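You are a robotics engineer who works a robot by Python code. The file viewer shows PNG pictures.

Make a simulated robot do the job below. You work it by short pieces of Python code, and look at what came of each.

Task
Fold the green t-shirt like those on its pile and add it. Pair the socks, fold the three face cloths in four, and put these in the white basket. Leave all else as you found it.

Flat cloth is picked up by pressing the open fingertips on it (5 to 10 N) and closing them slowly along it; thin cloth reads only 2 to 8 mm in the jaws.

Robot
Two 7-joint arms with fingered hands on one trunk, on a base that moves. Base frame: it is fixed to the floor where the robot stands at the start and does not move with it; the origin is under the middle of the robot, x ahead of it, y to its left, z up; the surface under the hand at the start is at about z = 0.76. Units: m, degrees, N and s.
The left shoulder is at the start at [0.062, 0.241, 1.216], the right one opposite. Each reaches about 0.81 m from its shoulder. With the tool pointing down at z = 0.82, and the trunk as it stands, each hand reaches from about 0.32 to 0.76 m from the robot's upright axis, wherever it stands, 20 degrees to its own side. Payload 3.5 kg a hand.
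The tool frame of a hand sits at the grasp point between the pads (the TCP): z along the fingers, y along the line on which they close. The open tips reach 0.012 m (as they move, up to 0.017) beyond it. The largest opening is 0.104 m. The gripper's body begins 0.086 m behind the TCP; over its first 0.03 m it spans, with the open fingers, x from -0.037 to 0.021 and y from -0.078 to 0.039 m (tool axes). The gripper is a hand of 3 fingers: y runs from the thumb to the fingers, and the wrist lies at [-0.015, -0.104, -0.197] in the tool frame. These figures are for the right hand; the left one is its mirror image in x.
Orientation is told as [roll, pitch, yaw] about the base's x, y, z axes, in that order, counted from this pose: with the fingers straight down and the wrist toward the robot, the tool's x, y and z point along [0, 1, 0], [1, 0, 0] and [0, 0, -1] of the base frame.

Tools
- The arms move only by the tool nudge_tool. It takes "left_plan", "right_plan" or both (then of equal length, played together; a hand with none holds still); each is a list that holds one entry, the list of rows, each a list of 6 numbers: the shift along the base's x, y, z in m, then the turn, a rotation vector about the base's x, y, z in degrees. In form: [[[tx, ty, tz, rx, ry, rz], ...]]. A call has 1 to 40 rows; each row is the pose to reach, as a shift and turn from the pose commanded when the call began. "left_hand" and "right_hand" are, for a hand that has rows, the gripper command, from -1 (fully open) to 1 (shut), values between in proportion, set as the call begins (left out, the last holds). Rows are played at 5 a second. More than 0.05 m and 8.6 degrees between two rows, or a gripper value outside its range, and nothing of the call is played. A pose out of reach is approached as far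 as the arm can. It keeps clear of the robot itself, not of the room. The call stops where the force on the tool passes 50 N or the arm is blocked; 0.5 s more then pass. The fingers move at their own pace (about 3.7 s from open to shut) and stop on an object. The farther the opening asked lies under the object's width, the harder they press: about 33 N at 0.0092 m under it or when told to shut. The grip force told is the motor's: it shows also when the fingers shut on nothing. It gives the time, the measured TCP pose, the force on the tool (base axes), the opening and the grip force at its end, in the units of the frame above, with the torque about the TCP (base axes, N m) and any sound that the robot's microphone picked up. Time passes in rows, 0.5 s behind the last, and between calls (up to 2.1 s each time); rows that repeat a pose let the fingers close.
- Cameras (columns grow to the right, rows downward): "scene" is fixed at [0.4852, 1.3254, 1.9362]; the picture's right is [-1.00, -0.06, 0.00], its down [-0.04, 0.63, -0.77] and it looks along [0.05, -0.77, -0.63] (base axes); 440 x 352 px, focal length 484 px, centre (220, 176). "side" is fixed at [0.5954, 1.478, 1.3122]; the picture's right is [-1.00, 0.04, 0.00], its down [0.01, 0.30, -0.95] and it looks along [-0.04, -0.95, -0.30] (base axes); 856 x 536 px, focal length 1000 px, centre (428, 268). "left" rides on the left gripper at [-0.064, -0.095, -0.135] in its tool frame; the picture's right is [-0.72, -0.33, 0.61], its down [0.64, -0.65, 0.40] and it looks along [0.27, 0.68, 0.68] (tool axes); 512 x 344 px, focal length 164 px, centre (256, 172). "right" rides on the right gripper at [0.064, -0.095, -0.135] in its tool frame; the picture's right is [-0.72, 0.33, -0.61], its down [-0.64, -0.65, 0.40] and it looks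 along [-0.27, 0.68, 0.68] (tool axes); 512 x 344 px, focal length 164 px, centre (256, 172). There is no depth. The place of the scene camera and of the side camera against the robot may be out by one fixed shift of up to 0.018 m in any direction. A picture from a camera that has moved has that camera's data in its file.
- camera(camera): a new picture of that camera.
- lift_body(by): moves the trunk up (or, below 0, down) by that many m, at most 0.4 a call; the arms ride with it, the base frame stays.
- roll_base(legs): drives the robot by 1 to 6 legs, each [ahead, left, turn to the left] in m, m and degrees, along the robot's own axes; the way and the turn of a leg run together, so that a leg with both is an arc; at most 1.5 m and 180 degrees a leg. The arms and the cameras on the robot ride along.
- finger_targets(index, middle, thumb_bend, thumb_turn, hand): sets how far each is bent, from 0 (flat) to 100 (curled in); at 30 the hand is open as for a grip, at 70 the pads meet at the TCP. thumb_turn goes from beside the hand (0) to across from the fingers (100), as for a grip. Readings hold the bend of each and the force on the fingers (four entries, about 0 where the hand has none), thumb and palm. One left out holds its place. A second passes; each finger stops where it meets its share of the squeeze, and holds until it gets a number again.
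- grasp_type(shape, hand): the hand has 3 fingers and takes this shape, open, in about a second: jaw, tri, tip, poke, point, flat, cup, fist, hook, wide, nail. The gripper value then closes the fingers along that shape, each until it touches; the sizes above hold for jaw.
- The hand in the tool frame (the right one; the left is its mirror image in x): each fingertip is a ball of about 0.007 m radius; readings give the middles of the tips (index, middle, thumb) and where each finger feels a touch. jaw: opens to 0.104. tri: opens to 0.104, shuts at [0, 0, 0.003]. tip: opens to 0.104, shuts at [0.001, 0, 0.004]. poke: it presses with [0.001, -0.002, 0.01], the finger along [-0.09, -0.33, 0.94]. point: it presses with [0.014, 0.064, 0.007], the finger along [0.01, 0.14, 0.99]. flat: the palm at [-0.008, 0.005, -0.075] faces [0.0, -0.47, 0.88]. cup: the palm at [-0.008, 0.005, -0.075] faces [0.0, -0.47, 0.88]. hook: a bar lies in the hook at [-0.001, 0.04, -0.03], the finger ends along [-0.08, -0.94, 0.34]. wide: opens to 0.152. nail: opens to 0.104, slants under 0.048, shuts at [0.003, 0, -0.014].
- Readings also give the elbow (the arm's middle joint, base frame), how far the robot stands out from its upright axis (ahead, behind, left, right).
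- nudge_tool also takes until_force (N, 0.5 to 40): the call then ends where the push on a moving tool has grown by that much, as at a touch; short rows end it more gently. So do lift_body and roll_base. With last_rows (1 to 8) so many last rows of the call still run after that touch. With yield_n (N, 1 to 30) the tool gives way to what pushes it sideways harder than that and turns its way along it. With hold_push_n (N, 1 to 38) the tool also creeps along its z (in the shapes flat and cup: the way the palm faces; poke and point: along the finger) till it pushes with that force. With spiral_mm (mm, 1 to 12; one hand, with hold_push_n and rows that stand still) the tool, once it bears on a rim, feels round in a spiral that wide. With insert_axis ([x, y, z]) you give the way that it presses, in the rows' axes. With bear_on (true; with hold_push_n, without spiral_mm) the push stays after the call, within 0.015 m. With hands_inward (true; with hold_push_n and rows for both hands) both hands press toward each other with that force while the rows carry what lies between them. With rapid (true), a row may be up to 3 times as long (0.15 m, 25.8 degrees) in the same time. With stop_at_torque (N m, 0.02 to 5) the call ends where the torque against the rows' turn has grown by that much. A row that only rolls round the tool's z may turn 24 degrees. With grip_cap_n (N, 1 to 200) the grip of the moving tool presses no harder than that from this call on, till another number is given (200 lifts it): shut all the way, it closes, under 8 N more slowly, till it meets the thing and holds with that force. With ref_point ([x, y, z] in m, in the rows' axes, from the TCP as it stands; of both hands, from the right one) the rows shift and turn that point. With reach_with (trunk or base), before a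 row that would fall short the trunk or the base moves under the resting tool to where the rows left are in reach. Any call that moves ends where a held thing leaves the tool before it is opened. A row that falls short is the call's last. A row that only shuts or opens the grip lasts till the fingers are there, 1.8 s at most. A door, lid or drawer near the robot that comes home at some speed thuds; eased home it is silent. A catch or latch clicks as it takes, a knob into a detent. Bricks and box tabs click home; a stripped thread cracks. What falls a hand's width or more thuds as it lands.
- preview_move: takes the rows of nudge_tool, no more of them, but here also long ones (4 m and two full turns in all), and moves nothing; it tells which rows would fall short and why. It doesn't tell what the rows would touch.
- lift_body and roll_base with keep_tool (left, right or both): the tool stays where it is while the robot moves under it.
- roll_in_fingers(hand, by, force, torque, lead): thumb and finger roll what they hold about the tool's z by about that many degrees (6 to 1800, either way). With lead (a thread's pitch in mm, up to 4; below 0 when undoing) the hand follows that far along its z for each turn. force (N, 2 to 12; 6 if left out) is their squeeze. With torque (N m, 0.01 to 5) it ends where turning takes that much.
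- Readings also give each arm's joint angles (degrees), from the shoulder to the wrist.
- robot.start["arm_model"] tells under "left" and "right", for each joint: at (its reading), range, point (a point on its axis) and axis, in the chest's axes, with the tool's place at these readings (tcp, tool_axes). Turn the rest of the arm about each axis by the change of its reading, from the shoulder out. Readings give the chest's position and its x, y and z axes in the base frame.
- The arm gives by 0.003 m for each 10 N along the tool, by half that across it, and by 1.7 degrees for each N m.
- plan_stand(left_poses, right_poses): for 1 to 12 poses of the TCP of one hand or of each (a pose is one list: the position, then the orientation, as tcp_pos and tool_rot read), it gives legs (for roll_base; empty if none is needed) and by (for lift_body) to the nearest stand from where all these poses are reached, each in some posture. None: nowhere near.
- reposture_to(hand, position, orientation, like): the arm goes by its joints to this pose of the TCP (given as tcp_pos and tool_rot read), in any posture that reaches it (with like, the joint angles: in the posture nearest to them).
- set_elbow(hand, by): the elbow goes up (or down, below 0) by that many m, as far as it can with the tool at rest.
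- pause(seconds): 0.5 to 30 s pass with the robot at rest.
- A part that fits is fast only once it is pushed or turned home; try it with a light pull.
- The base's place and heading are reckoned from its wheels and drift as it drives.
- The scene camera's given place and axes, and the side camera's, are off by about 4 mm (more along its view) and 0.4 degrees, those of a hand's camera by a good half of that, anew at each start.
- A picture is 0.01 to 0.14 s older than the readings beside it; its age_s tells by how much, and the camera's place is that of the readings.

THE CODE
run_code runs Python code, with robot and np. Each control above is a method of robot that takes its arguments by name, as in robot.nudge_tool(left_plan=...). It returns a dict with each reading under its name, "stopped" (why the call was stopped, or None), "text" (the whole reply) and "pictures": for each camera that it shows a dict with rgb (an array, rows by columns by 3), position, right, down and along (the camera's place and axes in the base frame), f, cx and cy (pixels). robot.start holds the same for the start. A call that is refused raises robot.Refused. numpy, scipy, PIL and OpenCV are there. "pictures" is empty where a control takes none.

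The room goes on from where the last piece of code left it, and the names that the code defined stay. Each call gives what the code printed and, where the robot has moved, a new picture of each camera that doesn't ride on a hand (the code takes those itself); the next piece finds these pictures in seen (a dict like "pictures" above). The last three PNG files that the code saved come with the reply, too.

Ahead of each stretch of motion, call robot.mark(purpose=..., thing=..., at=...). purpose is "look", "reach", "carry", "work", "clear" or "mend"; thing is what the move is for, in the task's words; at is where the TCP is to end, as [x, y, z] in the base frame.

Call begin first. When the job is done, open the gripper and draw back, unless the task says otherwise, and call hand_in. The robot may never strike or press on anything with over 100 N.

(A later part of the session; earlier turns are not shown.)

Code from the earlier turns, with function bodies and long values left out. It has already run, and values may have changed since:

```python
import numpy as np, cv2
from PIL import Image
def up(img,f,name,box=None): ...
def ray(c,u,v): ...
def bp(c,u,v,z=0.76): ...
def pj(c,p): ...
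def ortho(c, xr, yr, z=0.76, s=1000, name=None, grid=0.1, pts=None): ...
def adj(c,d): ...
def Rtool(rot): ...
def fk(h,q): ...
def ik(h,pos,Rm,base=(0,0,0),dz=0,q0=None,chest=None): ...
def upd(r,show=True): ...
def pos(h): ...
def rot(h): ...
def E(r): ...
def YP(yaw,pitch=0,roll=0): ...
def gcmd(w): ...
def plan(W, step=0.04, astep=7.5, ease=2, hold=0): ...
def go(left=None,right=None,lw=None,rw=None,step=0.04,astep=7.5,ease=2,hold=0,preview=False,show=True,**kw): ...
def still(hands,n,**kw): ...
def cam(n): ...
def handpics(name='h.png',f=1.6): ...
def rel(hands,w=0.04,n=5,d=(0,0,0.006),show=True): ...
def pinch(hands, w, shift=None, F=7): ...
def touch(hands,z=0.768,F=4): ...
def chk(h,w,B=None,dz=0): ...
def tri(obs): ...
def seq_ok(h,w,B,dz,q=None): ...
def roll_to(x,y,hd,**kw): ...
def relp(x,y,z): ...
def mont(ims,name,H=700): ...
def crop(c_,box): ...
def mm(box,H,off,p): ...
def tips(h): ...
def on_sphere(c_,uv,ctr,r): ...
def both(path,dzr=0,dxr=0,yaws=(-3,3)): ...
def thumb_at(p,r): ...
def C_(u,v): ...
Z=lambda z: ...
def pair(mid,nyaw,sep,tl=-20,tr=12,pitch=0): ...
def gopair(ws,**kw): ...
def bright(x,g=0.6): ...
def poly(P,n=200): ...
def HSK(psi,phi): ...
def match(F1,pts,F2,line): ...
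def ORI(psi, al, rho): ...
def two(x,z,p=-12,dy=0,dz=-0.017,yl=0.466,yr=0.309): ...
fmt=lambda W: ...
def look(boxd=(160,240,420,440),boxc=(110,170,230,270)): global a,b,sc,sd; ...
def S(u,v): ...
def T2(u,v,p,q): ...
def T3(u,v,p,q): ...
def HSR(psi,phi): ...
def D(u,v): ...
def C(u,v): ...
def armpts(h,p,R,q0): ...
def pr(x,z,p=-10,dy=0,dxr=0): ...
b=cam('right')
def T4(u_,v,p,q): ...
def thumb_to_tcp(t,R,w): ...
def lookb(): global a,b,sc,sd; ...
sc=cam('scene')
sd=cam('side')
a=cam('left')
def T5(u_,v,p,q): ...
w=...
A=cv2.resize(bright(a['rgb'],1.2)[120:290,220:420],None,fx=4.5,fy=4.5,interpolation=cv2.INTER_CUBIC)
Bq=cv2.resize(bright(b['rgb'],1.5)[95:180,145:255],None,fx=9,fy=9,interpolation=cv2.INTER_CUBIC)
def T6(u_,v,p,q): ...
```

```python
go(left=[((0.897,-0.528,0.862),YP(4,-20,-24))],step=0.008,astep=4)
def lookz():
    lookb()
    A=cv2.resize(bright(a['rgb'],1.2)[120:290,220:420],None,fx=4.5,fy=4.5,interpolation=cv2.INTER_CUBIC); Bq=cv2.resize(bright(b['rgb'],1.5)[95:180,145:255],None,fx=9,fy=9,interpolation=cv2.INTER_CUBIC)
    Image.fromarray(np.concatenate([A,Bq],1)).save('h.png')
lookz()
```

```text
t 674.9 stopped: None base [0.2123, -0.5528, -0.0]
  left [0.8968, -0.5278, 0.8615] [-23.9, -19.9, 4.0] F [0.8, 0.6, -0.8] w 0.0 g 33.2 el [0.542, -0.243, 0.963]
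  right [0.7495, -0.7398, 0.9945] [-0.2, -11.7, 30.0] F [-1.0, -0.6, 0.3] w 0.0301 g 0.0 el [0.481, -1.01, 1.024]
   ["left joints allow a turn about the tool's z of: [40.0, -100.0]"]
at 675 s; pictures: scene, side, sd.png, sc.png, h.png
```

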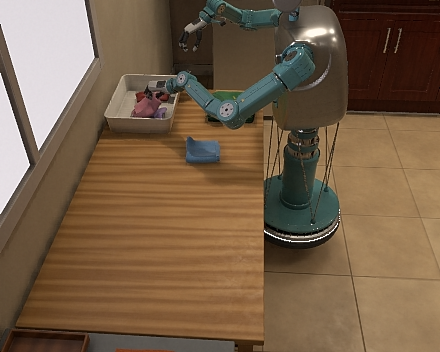

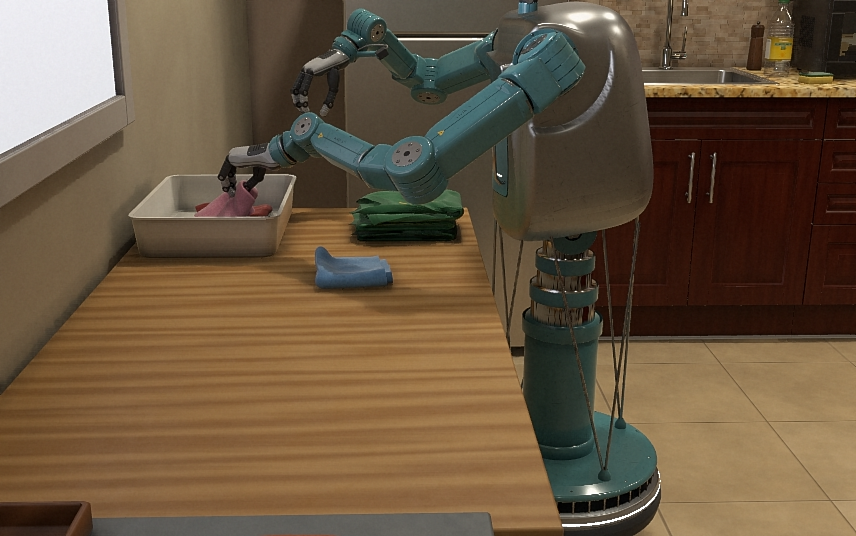

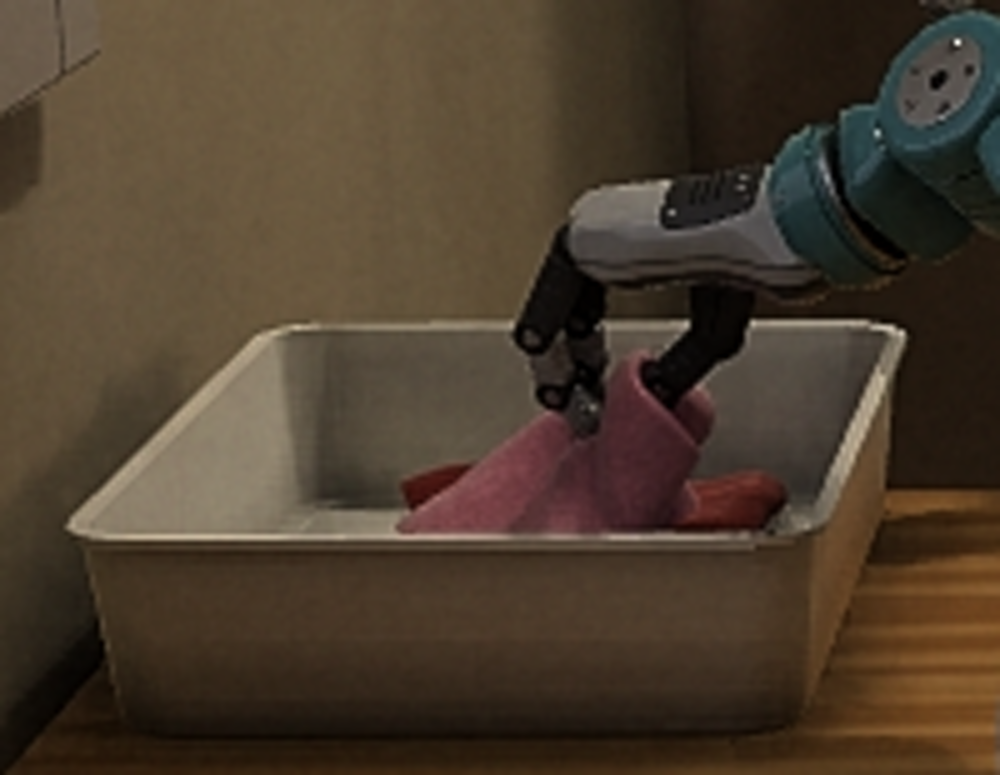

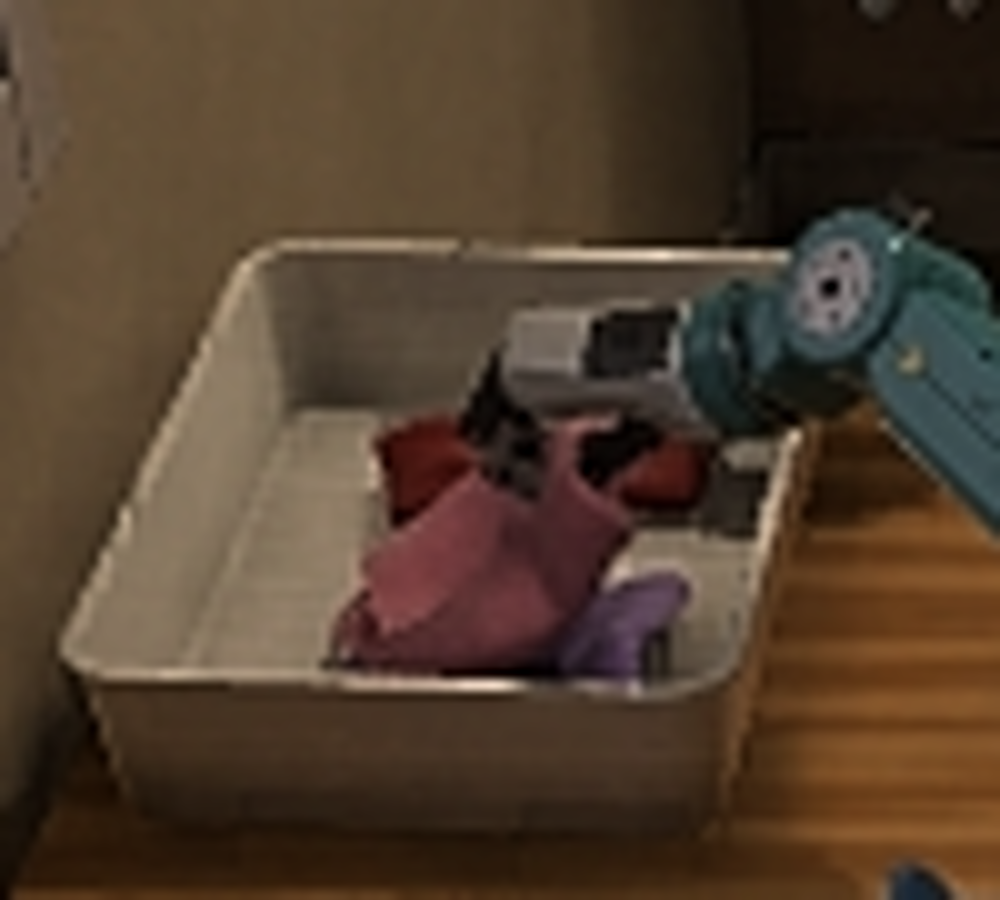

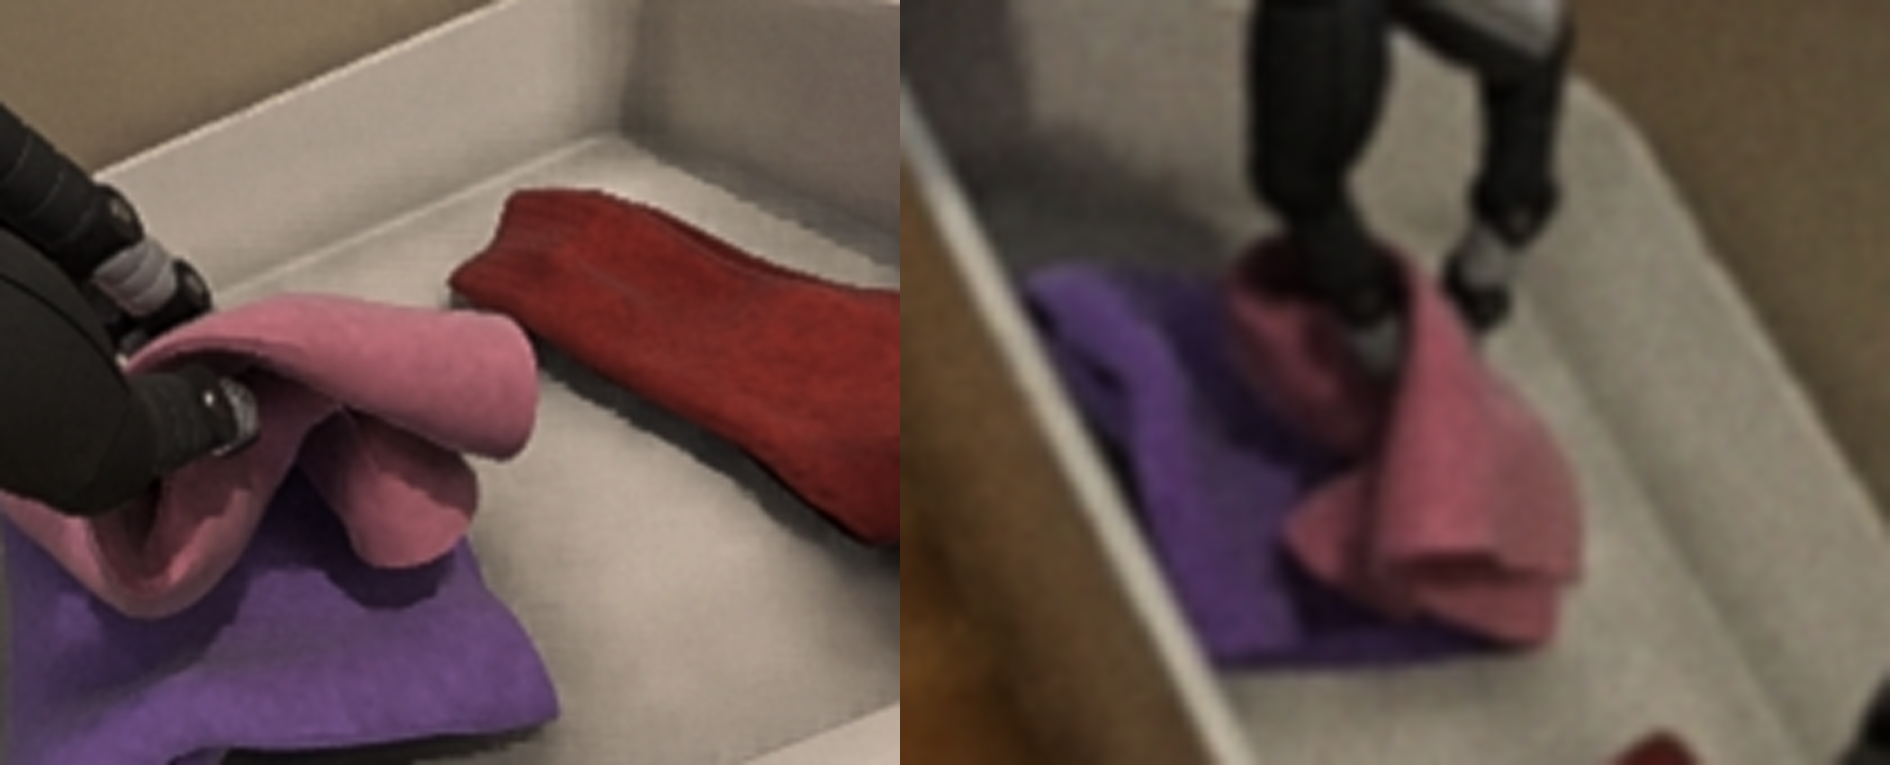

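```python
import inspect
print(pos('left'),pos('right'))
lookz()
```

```text
[ 0.8968 -0.5278  0.8615] [ 0.7495 -0.7398  0.9945]
at 675 s; pictures: sd.png, sc.png, h.png
```

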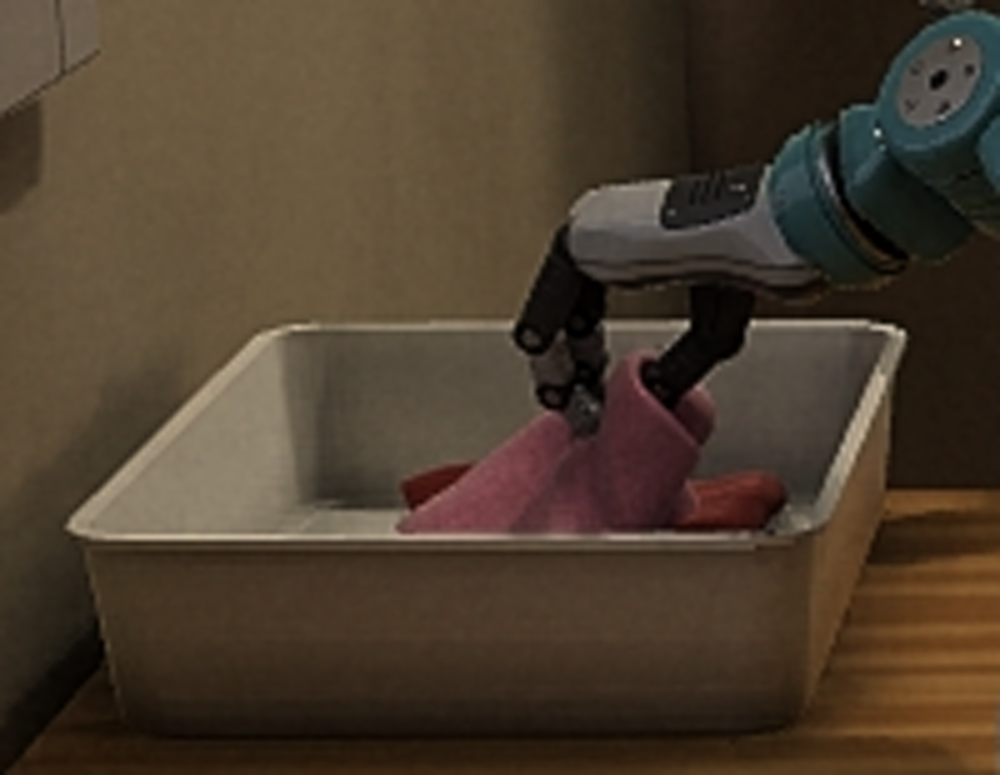

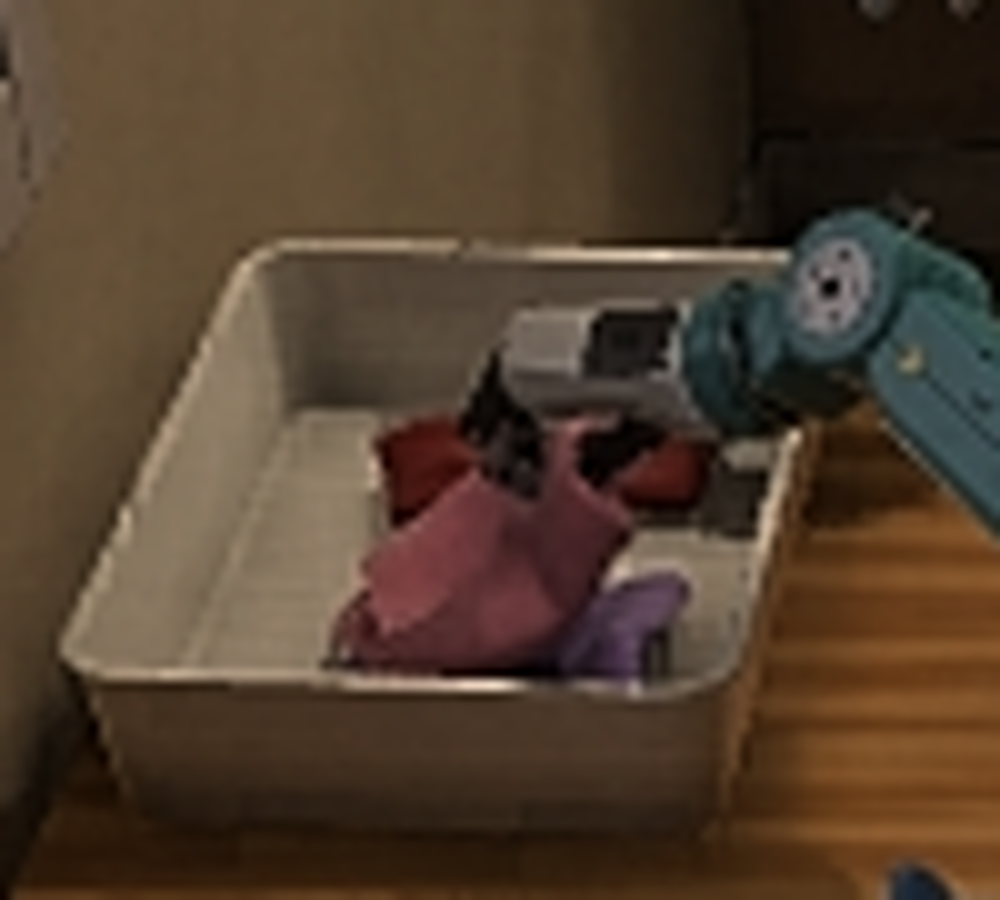

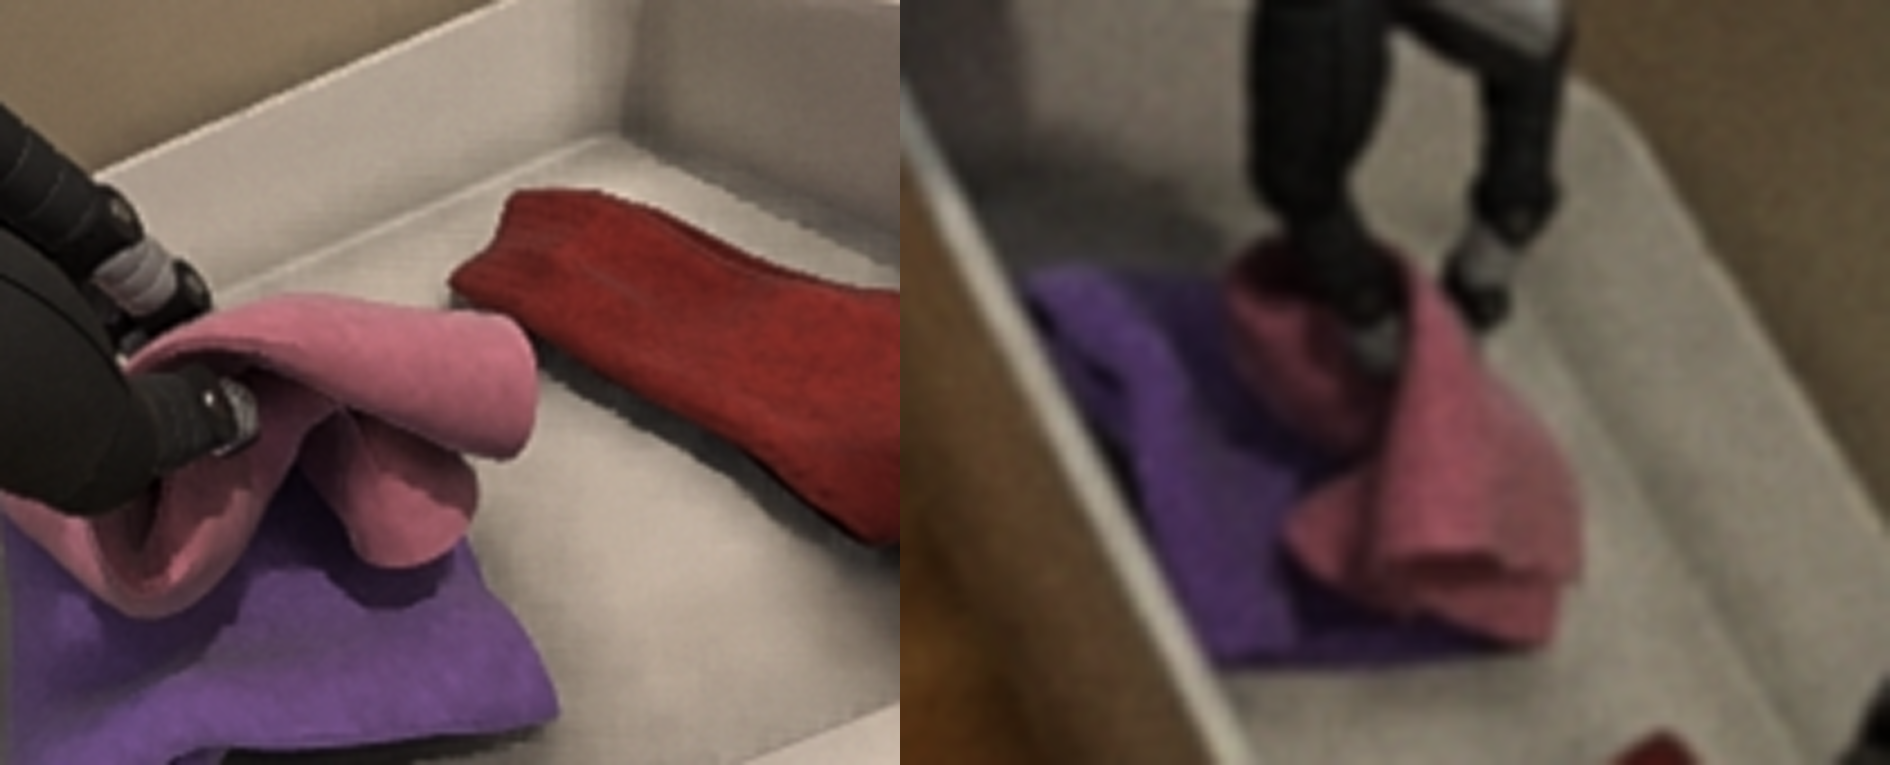

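```python
robot.mark(purpose='carry',thing='pink face cloth',at=[0.882,-0.492,0.813])
r=go(left=[((0.889,-0.517,0.842),YP(3,-16,-21)),((0.885,-0.505,0.828),YP(2,-12,-16))],step=0.008,astep=2.5,ease=1)
lookz()
```

```text
t 676.7 stopped: None base [0.2123, -0.5528, -0.0]
  left [0.8856, -0.5053, 0.8276] [-16.1, -12.0, 1.6] F [0.4, -0.4, -0.1] w 0.0 g 32.6 el [0.547, -0.241, 0.971]
  right [0.7495, -0.7399, 0.9945] [-0.2, -11.7, 30.0] F [-1.2, -0.9, 0.4] w 0.0301 g 0.1 el [0.481, -1.01, 1.024]
   ["left joints allow a turn about the tool's z of: [40.0, -80.0]"]
at 677 s; pictures: scene, side, sd.png, sc.png, h.png
```

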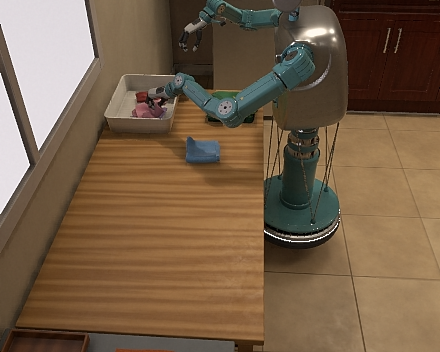

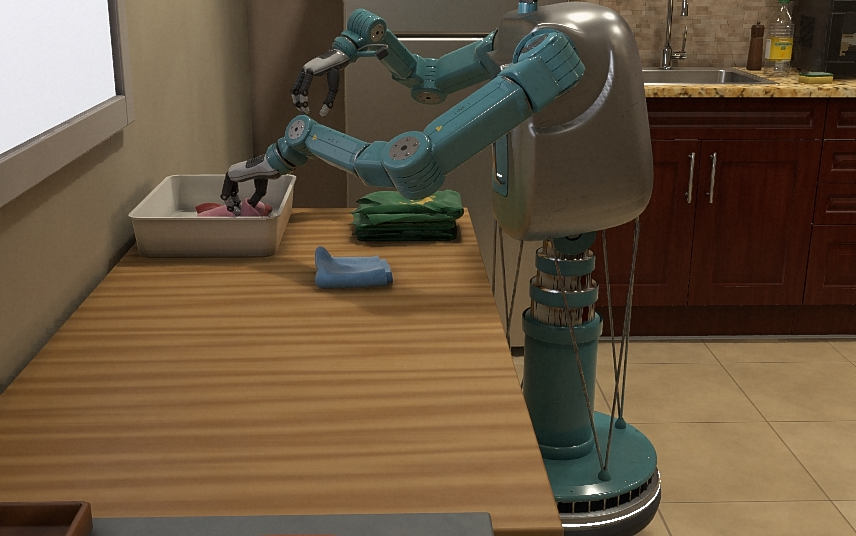

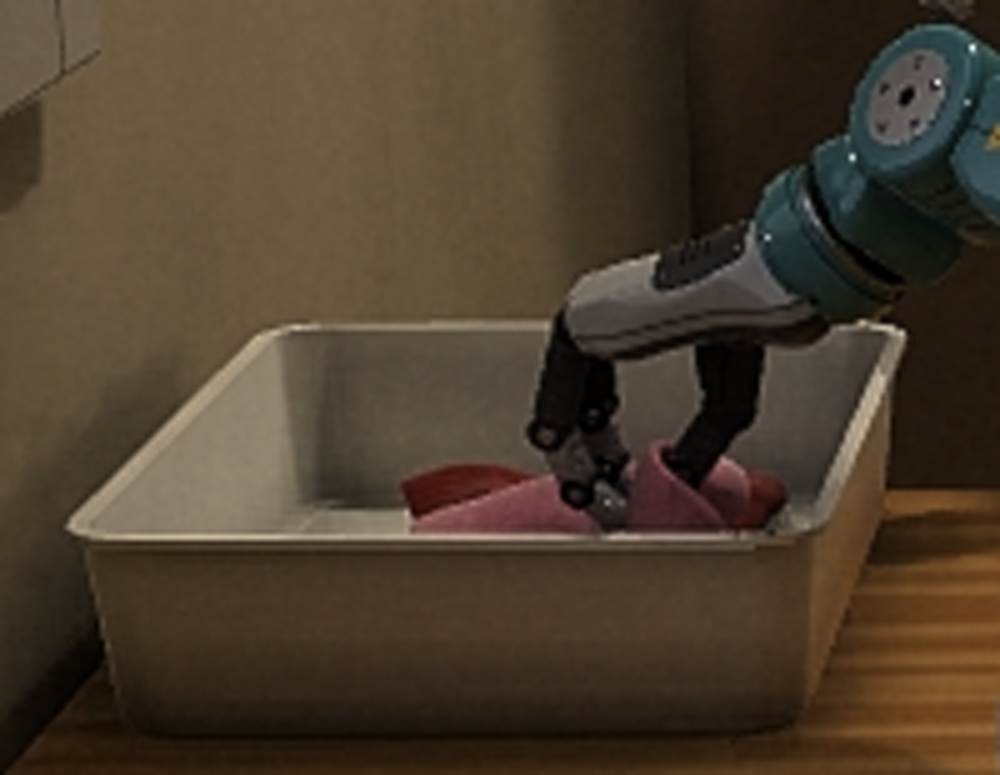

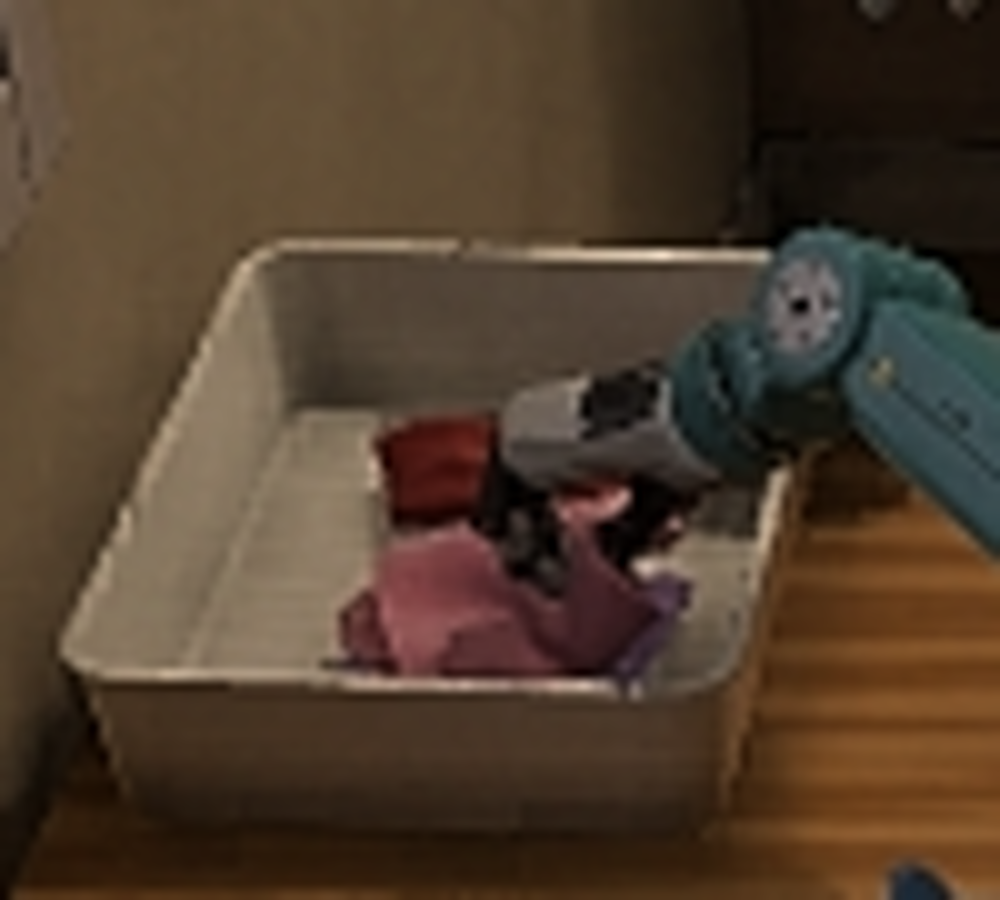

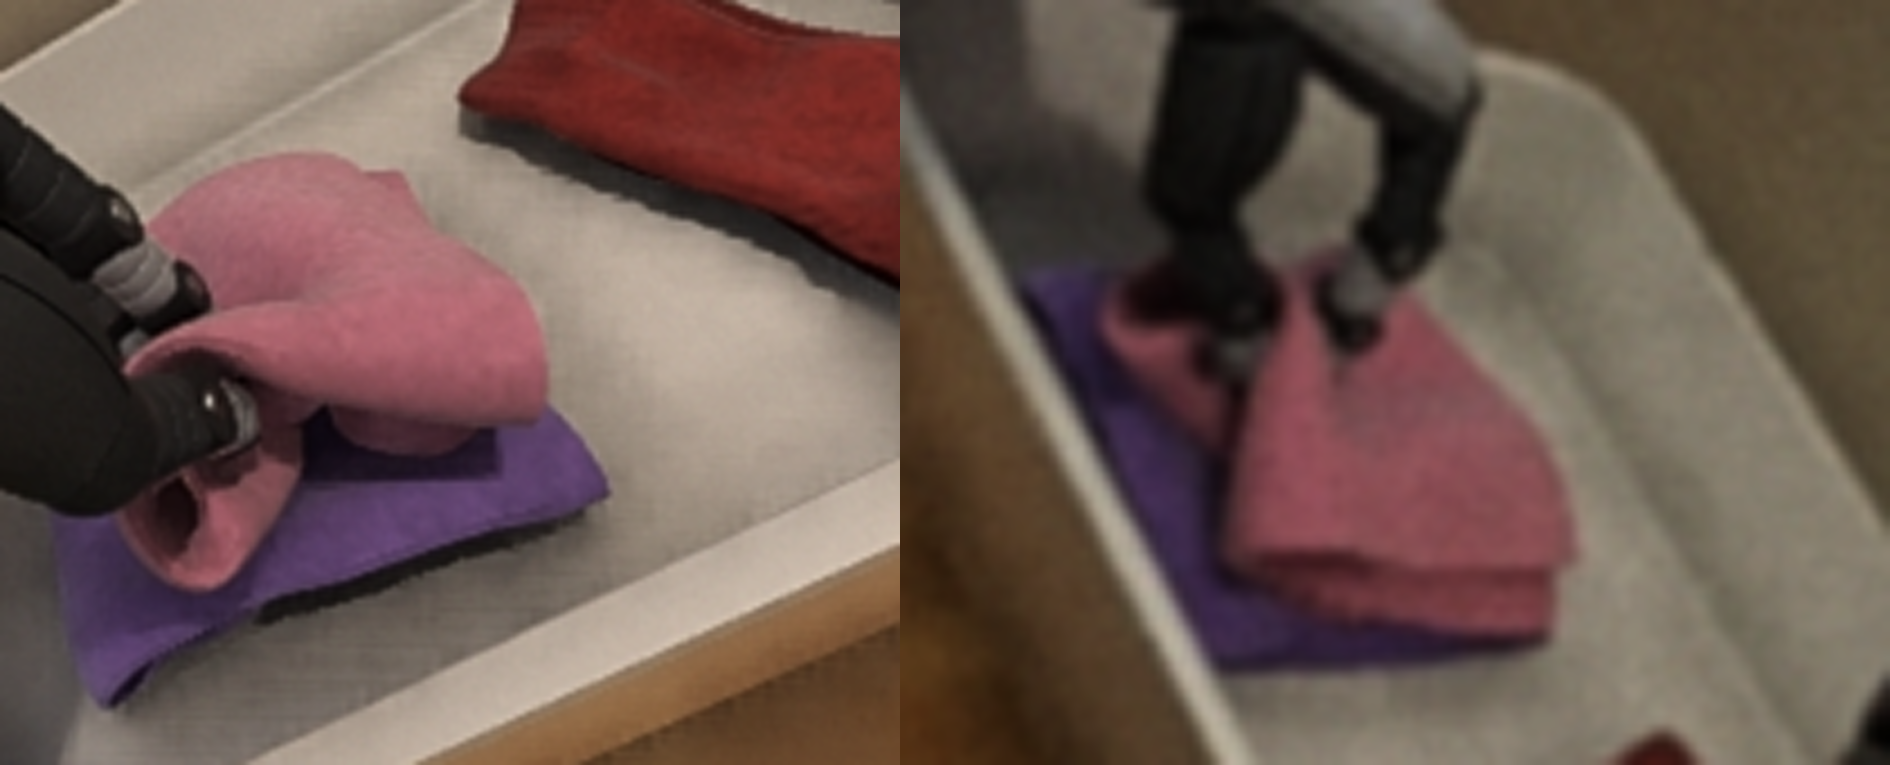

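```python
A=cv2.resize(bright(a['rgb'],1.5)[170:270,235:365],None,fx=9,fy=9,interpolation=cv2.INTER_CUBIC)
Image.fromarray(A).save('h.png')
for uv in [(400,450),(340,425),(490,430),(540,415),(200,585),(605,490),(110,700)]:
    p=(220+uv[0]/4.5,120+uv[1]/4.5)
    print(uv,[np.round(bp(a,p,z),3) for z in (0.79,0.80,0.81)]) if True else None
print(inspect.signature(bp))
```

```text
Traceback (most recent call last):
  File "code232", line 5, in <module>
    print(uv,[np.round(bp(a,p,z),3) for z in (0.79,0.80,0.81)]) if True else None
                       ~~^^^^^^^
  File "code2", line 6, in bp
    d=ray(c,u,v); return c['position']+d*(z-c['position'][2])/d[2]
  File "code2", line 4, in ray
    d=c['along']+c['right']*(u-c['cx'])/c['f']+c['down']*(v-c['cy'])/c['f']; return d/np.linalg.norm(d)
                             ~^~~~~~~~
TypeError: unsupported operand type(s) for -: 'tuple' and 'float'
at 677 s; pictures: h.png
```

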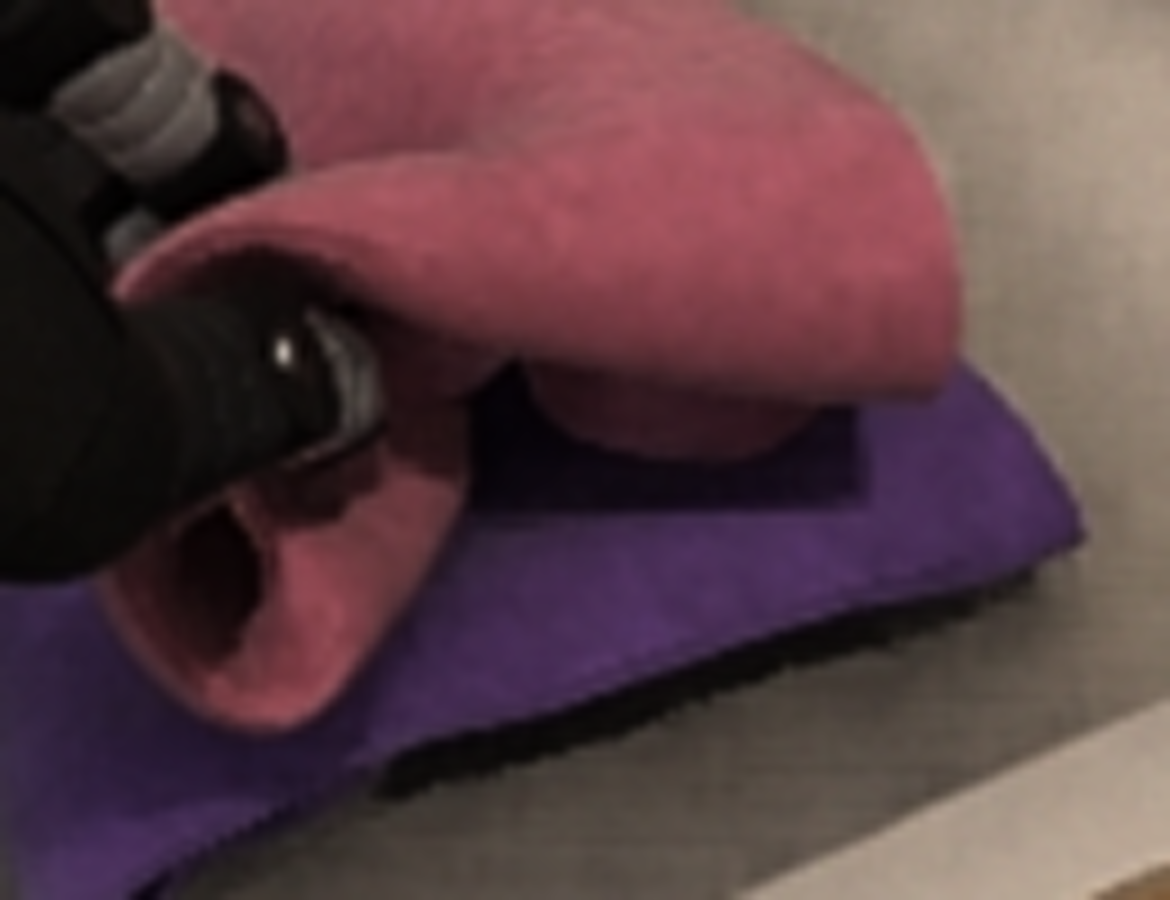

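```python
for uv in [(400,450),(340,425),(470,432),(540,415),(200,585),(605,490),(110,700)]:
    p=(220+uv[0]/4.5,120+uv[1]/4.5)
    print(uv,[np.round(bp(a,*p,z),3) for z in (0.785,0.795,0.81)])
r=go(left=[((0.884,-0.478,0.826),YP(2,-11,-15))],step=0.007,astep=2.5,ease=1)
lookz()
```

```text
(400, 450) [array([ 0.872, -0.541,  0.785]), array([ 0.866, -0.54 ,  0.795]), array([ 0.856, -0.539,  0.81 ])]
(340, 425) [array([ 0.887, -0.53 ,  0.785]), array([ 0.879, -0.531,  0.795]), array([ 0.868, -0.531,  0.81 ])]
(470, 432) [array([ 0.868, -0.557,  0.785]), array([ 0.862, -0.556,  0.795]), array([ 0.852, -0.554,  0.81 ])]
(540, 415) [array([ 0.864, -0.573,  0.785]), array([ 0.858, -0.57 ,  0.795]), array([ 0.849, -0.567,  0.81 ])]
(200, 585) [array([ 0.864, -0.481,  0.785]), array([ 0.858, -0.484,  0.795]), array([ 0.849, -0.489,  0.81 ])]
(605, 490) [array([ 0.842, -0.573,  0.785]), array([ 0.837, -0.57 ,  0.795]), array([ 0.83 , -0.567,  0.81 ])]
(110, 700) [array([ 0.849, -0.452,  0.785]), array([ 0.844, -0.457,  0.795]), array([ 0.836, -0.464,  0.81 ])]
t 678.1 stopped: None base [0.2123, -0.5528, -0.0]
  left [0.8837, -0.4787, 0.8269] [-15.2, -11.3, 2.0] F [0.8, -0.8, -0.3] w 0.0 g 33.0 el [0.544, -0.221, 0.977]
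  right [0.7495, -0.7398, 0.9945] [-0.2, -11.7, 30.0] F [-1.4, -0.9, 0.2] w 0.0301 g 0.0 el [0.481, -1.01, 1.024]
   ["left joints allow a turn about the tool's z of: [40.0, -90.0]"]
at 678 s; pictures: scene, side, sd.png, sc.png, h.png
```

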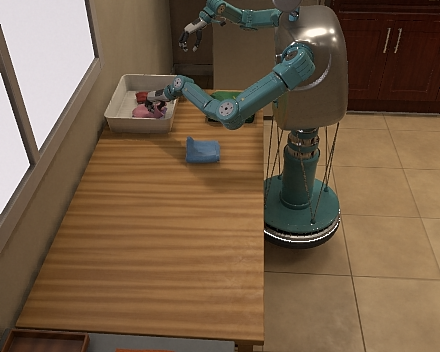

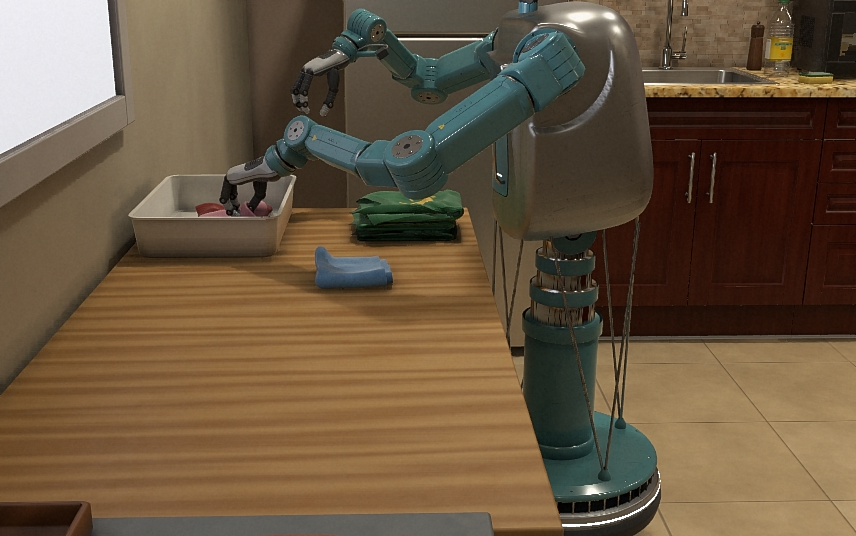

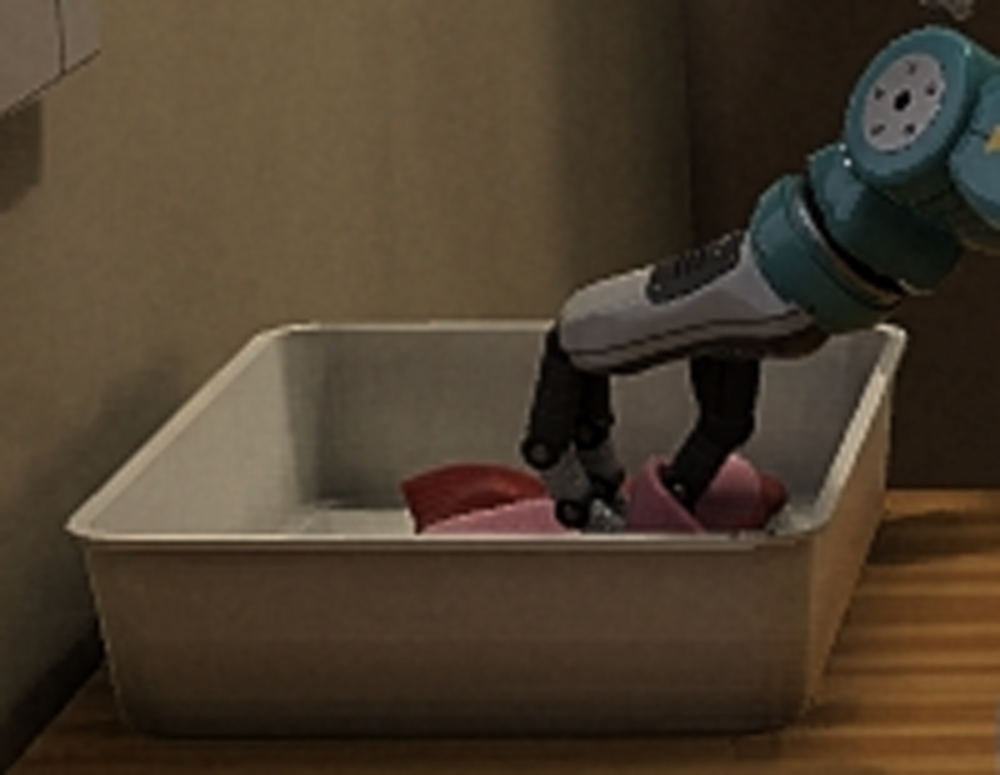

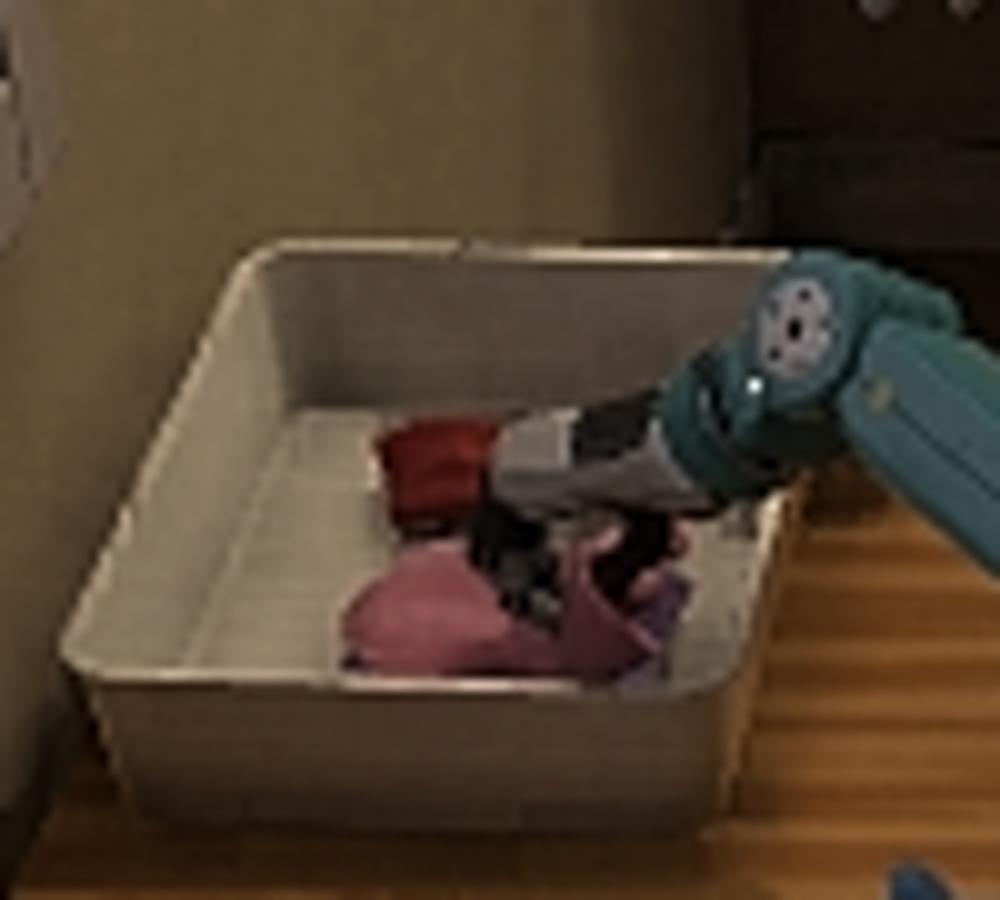

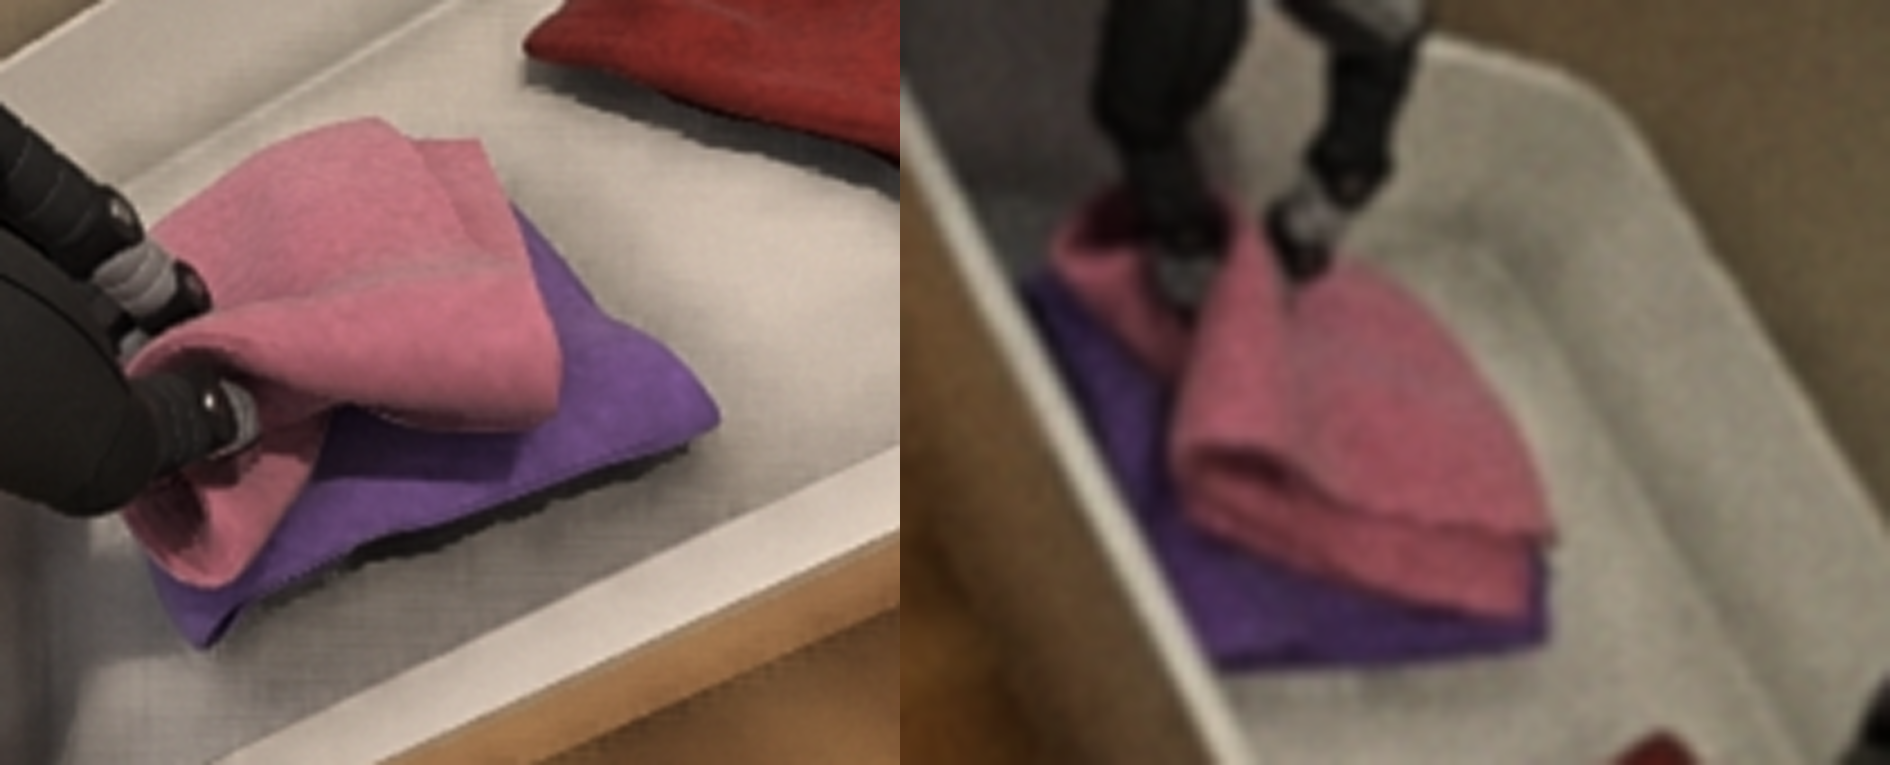

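```python
r=go(left=[((0.882,-0.482,0.813),YP(1,-6,-6))],step=0.005,astep=2.5,ease=1)
p=np.array([0.882,-0.482,0.813])
robot.mark(purpose='clear',thing='pink face cloth',at=[0.872,-0.482,0.93])
r=go(left=[(p+[-0.009,0,0.001],YP(0,-4,-3)),(p+[-0.010,0,0.005],YP(0,-3,-2))],lw=0.042,step=0.002,astep=1,ease=0,hold=1)
r=go(left=[((0.872,-0.482,0.87),YP(0,-3,0))],step=0.012,ease=1)
lookz()
```

```text
t 679.5 stopped: None base [0.2123, -0.5528, -0.0]
  left [0.882, -0.4809, 0.8138] [-5.6, -6.0, 1.1] F [0.5, 0.0, 2.6] w 0.0 g 33.3 el [0.56, -0.25, 0.989]
  right [0.7493, -0.7397, 0.9946] [-0.2, -11.7, 30.0] F [-1.6, -0.9, 0.0] w 0.0301 g 0.1 el [0.481, -1.01, 1.024]
   ["left joints allow a turn about the tool's z of: [80.0, -70.0]"]
t 681.6 stopped: None base [0.2123, -0.5528, -0.0]
  left [0.8722, -0.4827, 0.8173] [-2.0, -3.1, 0.0] F [0.7, -0.6, -0.5] w 0.0297 g 2.0 el [0.566, -0.257, 0.996]
  right [0.7495, -0.7398, 0.9946] [-0.2, -11.7, 30.0] F [-1.3, -1.0, 0.2] w 0.0301 g 0.1 el [0.481, -1.01, 1.024]
   ["left joints allow a turn about the tool's z of: [80.0, -60.0]"]
t 683.3 stopped: None base [0.2123, -0.5528, -0.0]
  left [0.8722, -0.482, 0.8701] [-0.1, -3.1, -0.1] F [0.6, -1.0, 0.0] w 0.042 g 0.1 el [0.577, -0.256, 1.022]
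  right [0.7495, -0.7398, 0.9947] [-0.2, -11.7, 30.0] F [-1.1, -0.9, 0.4] w 0.0301 g 0.0 el [0.481, -1.01, 1.024]
   ["left joints allow a turn about the tool's z of: [80.0, -70.0]"]
at 683 s; pictures: scene, side, sd.png, sc.png, h.png
```

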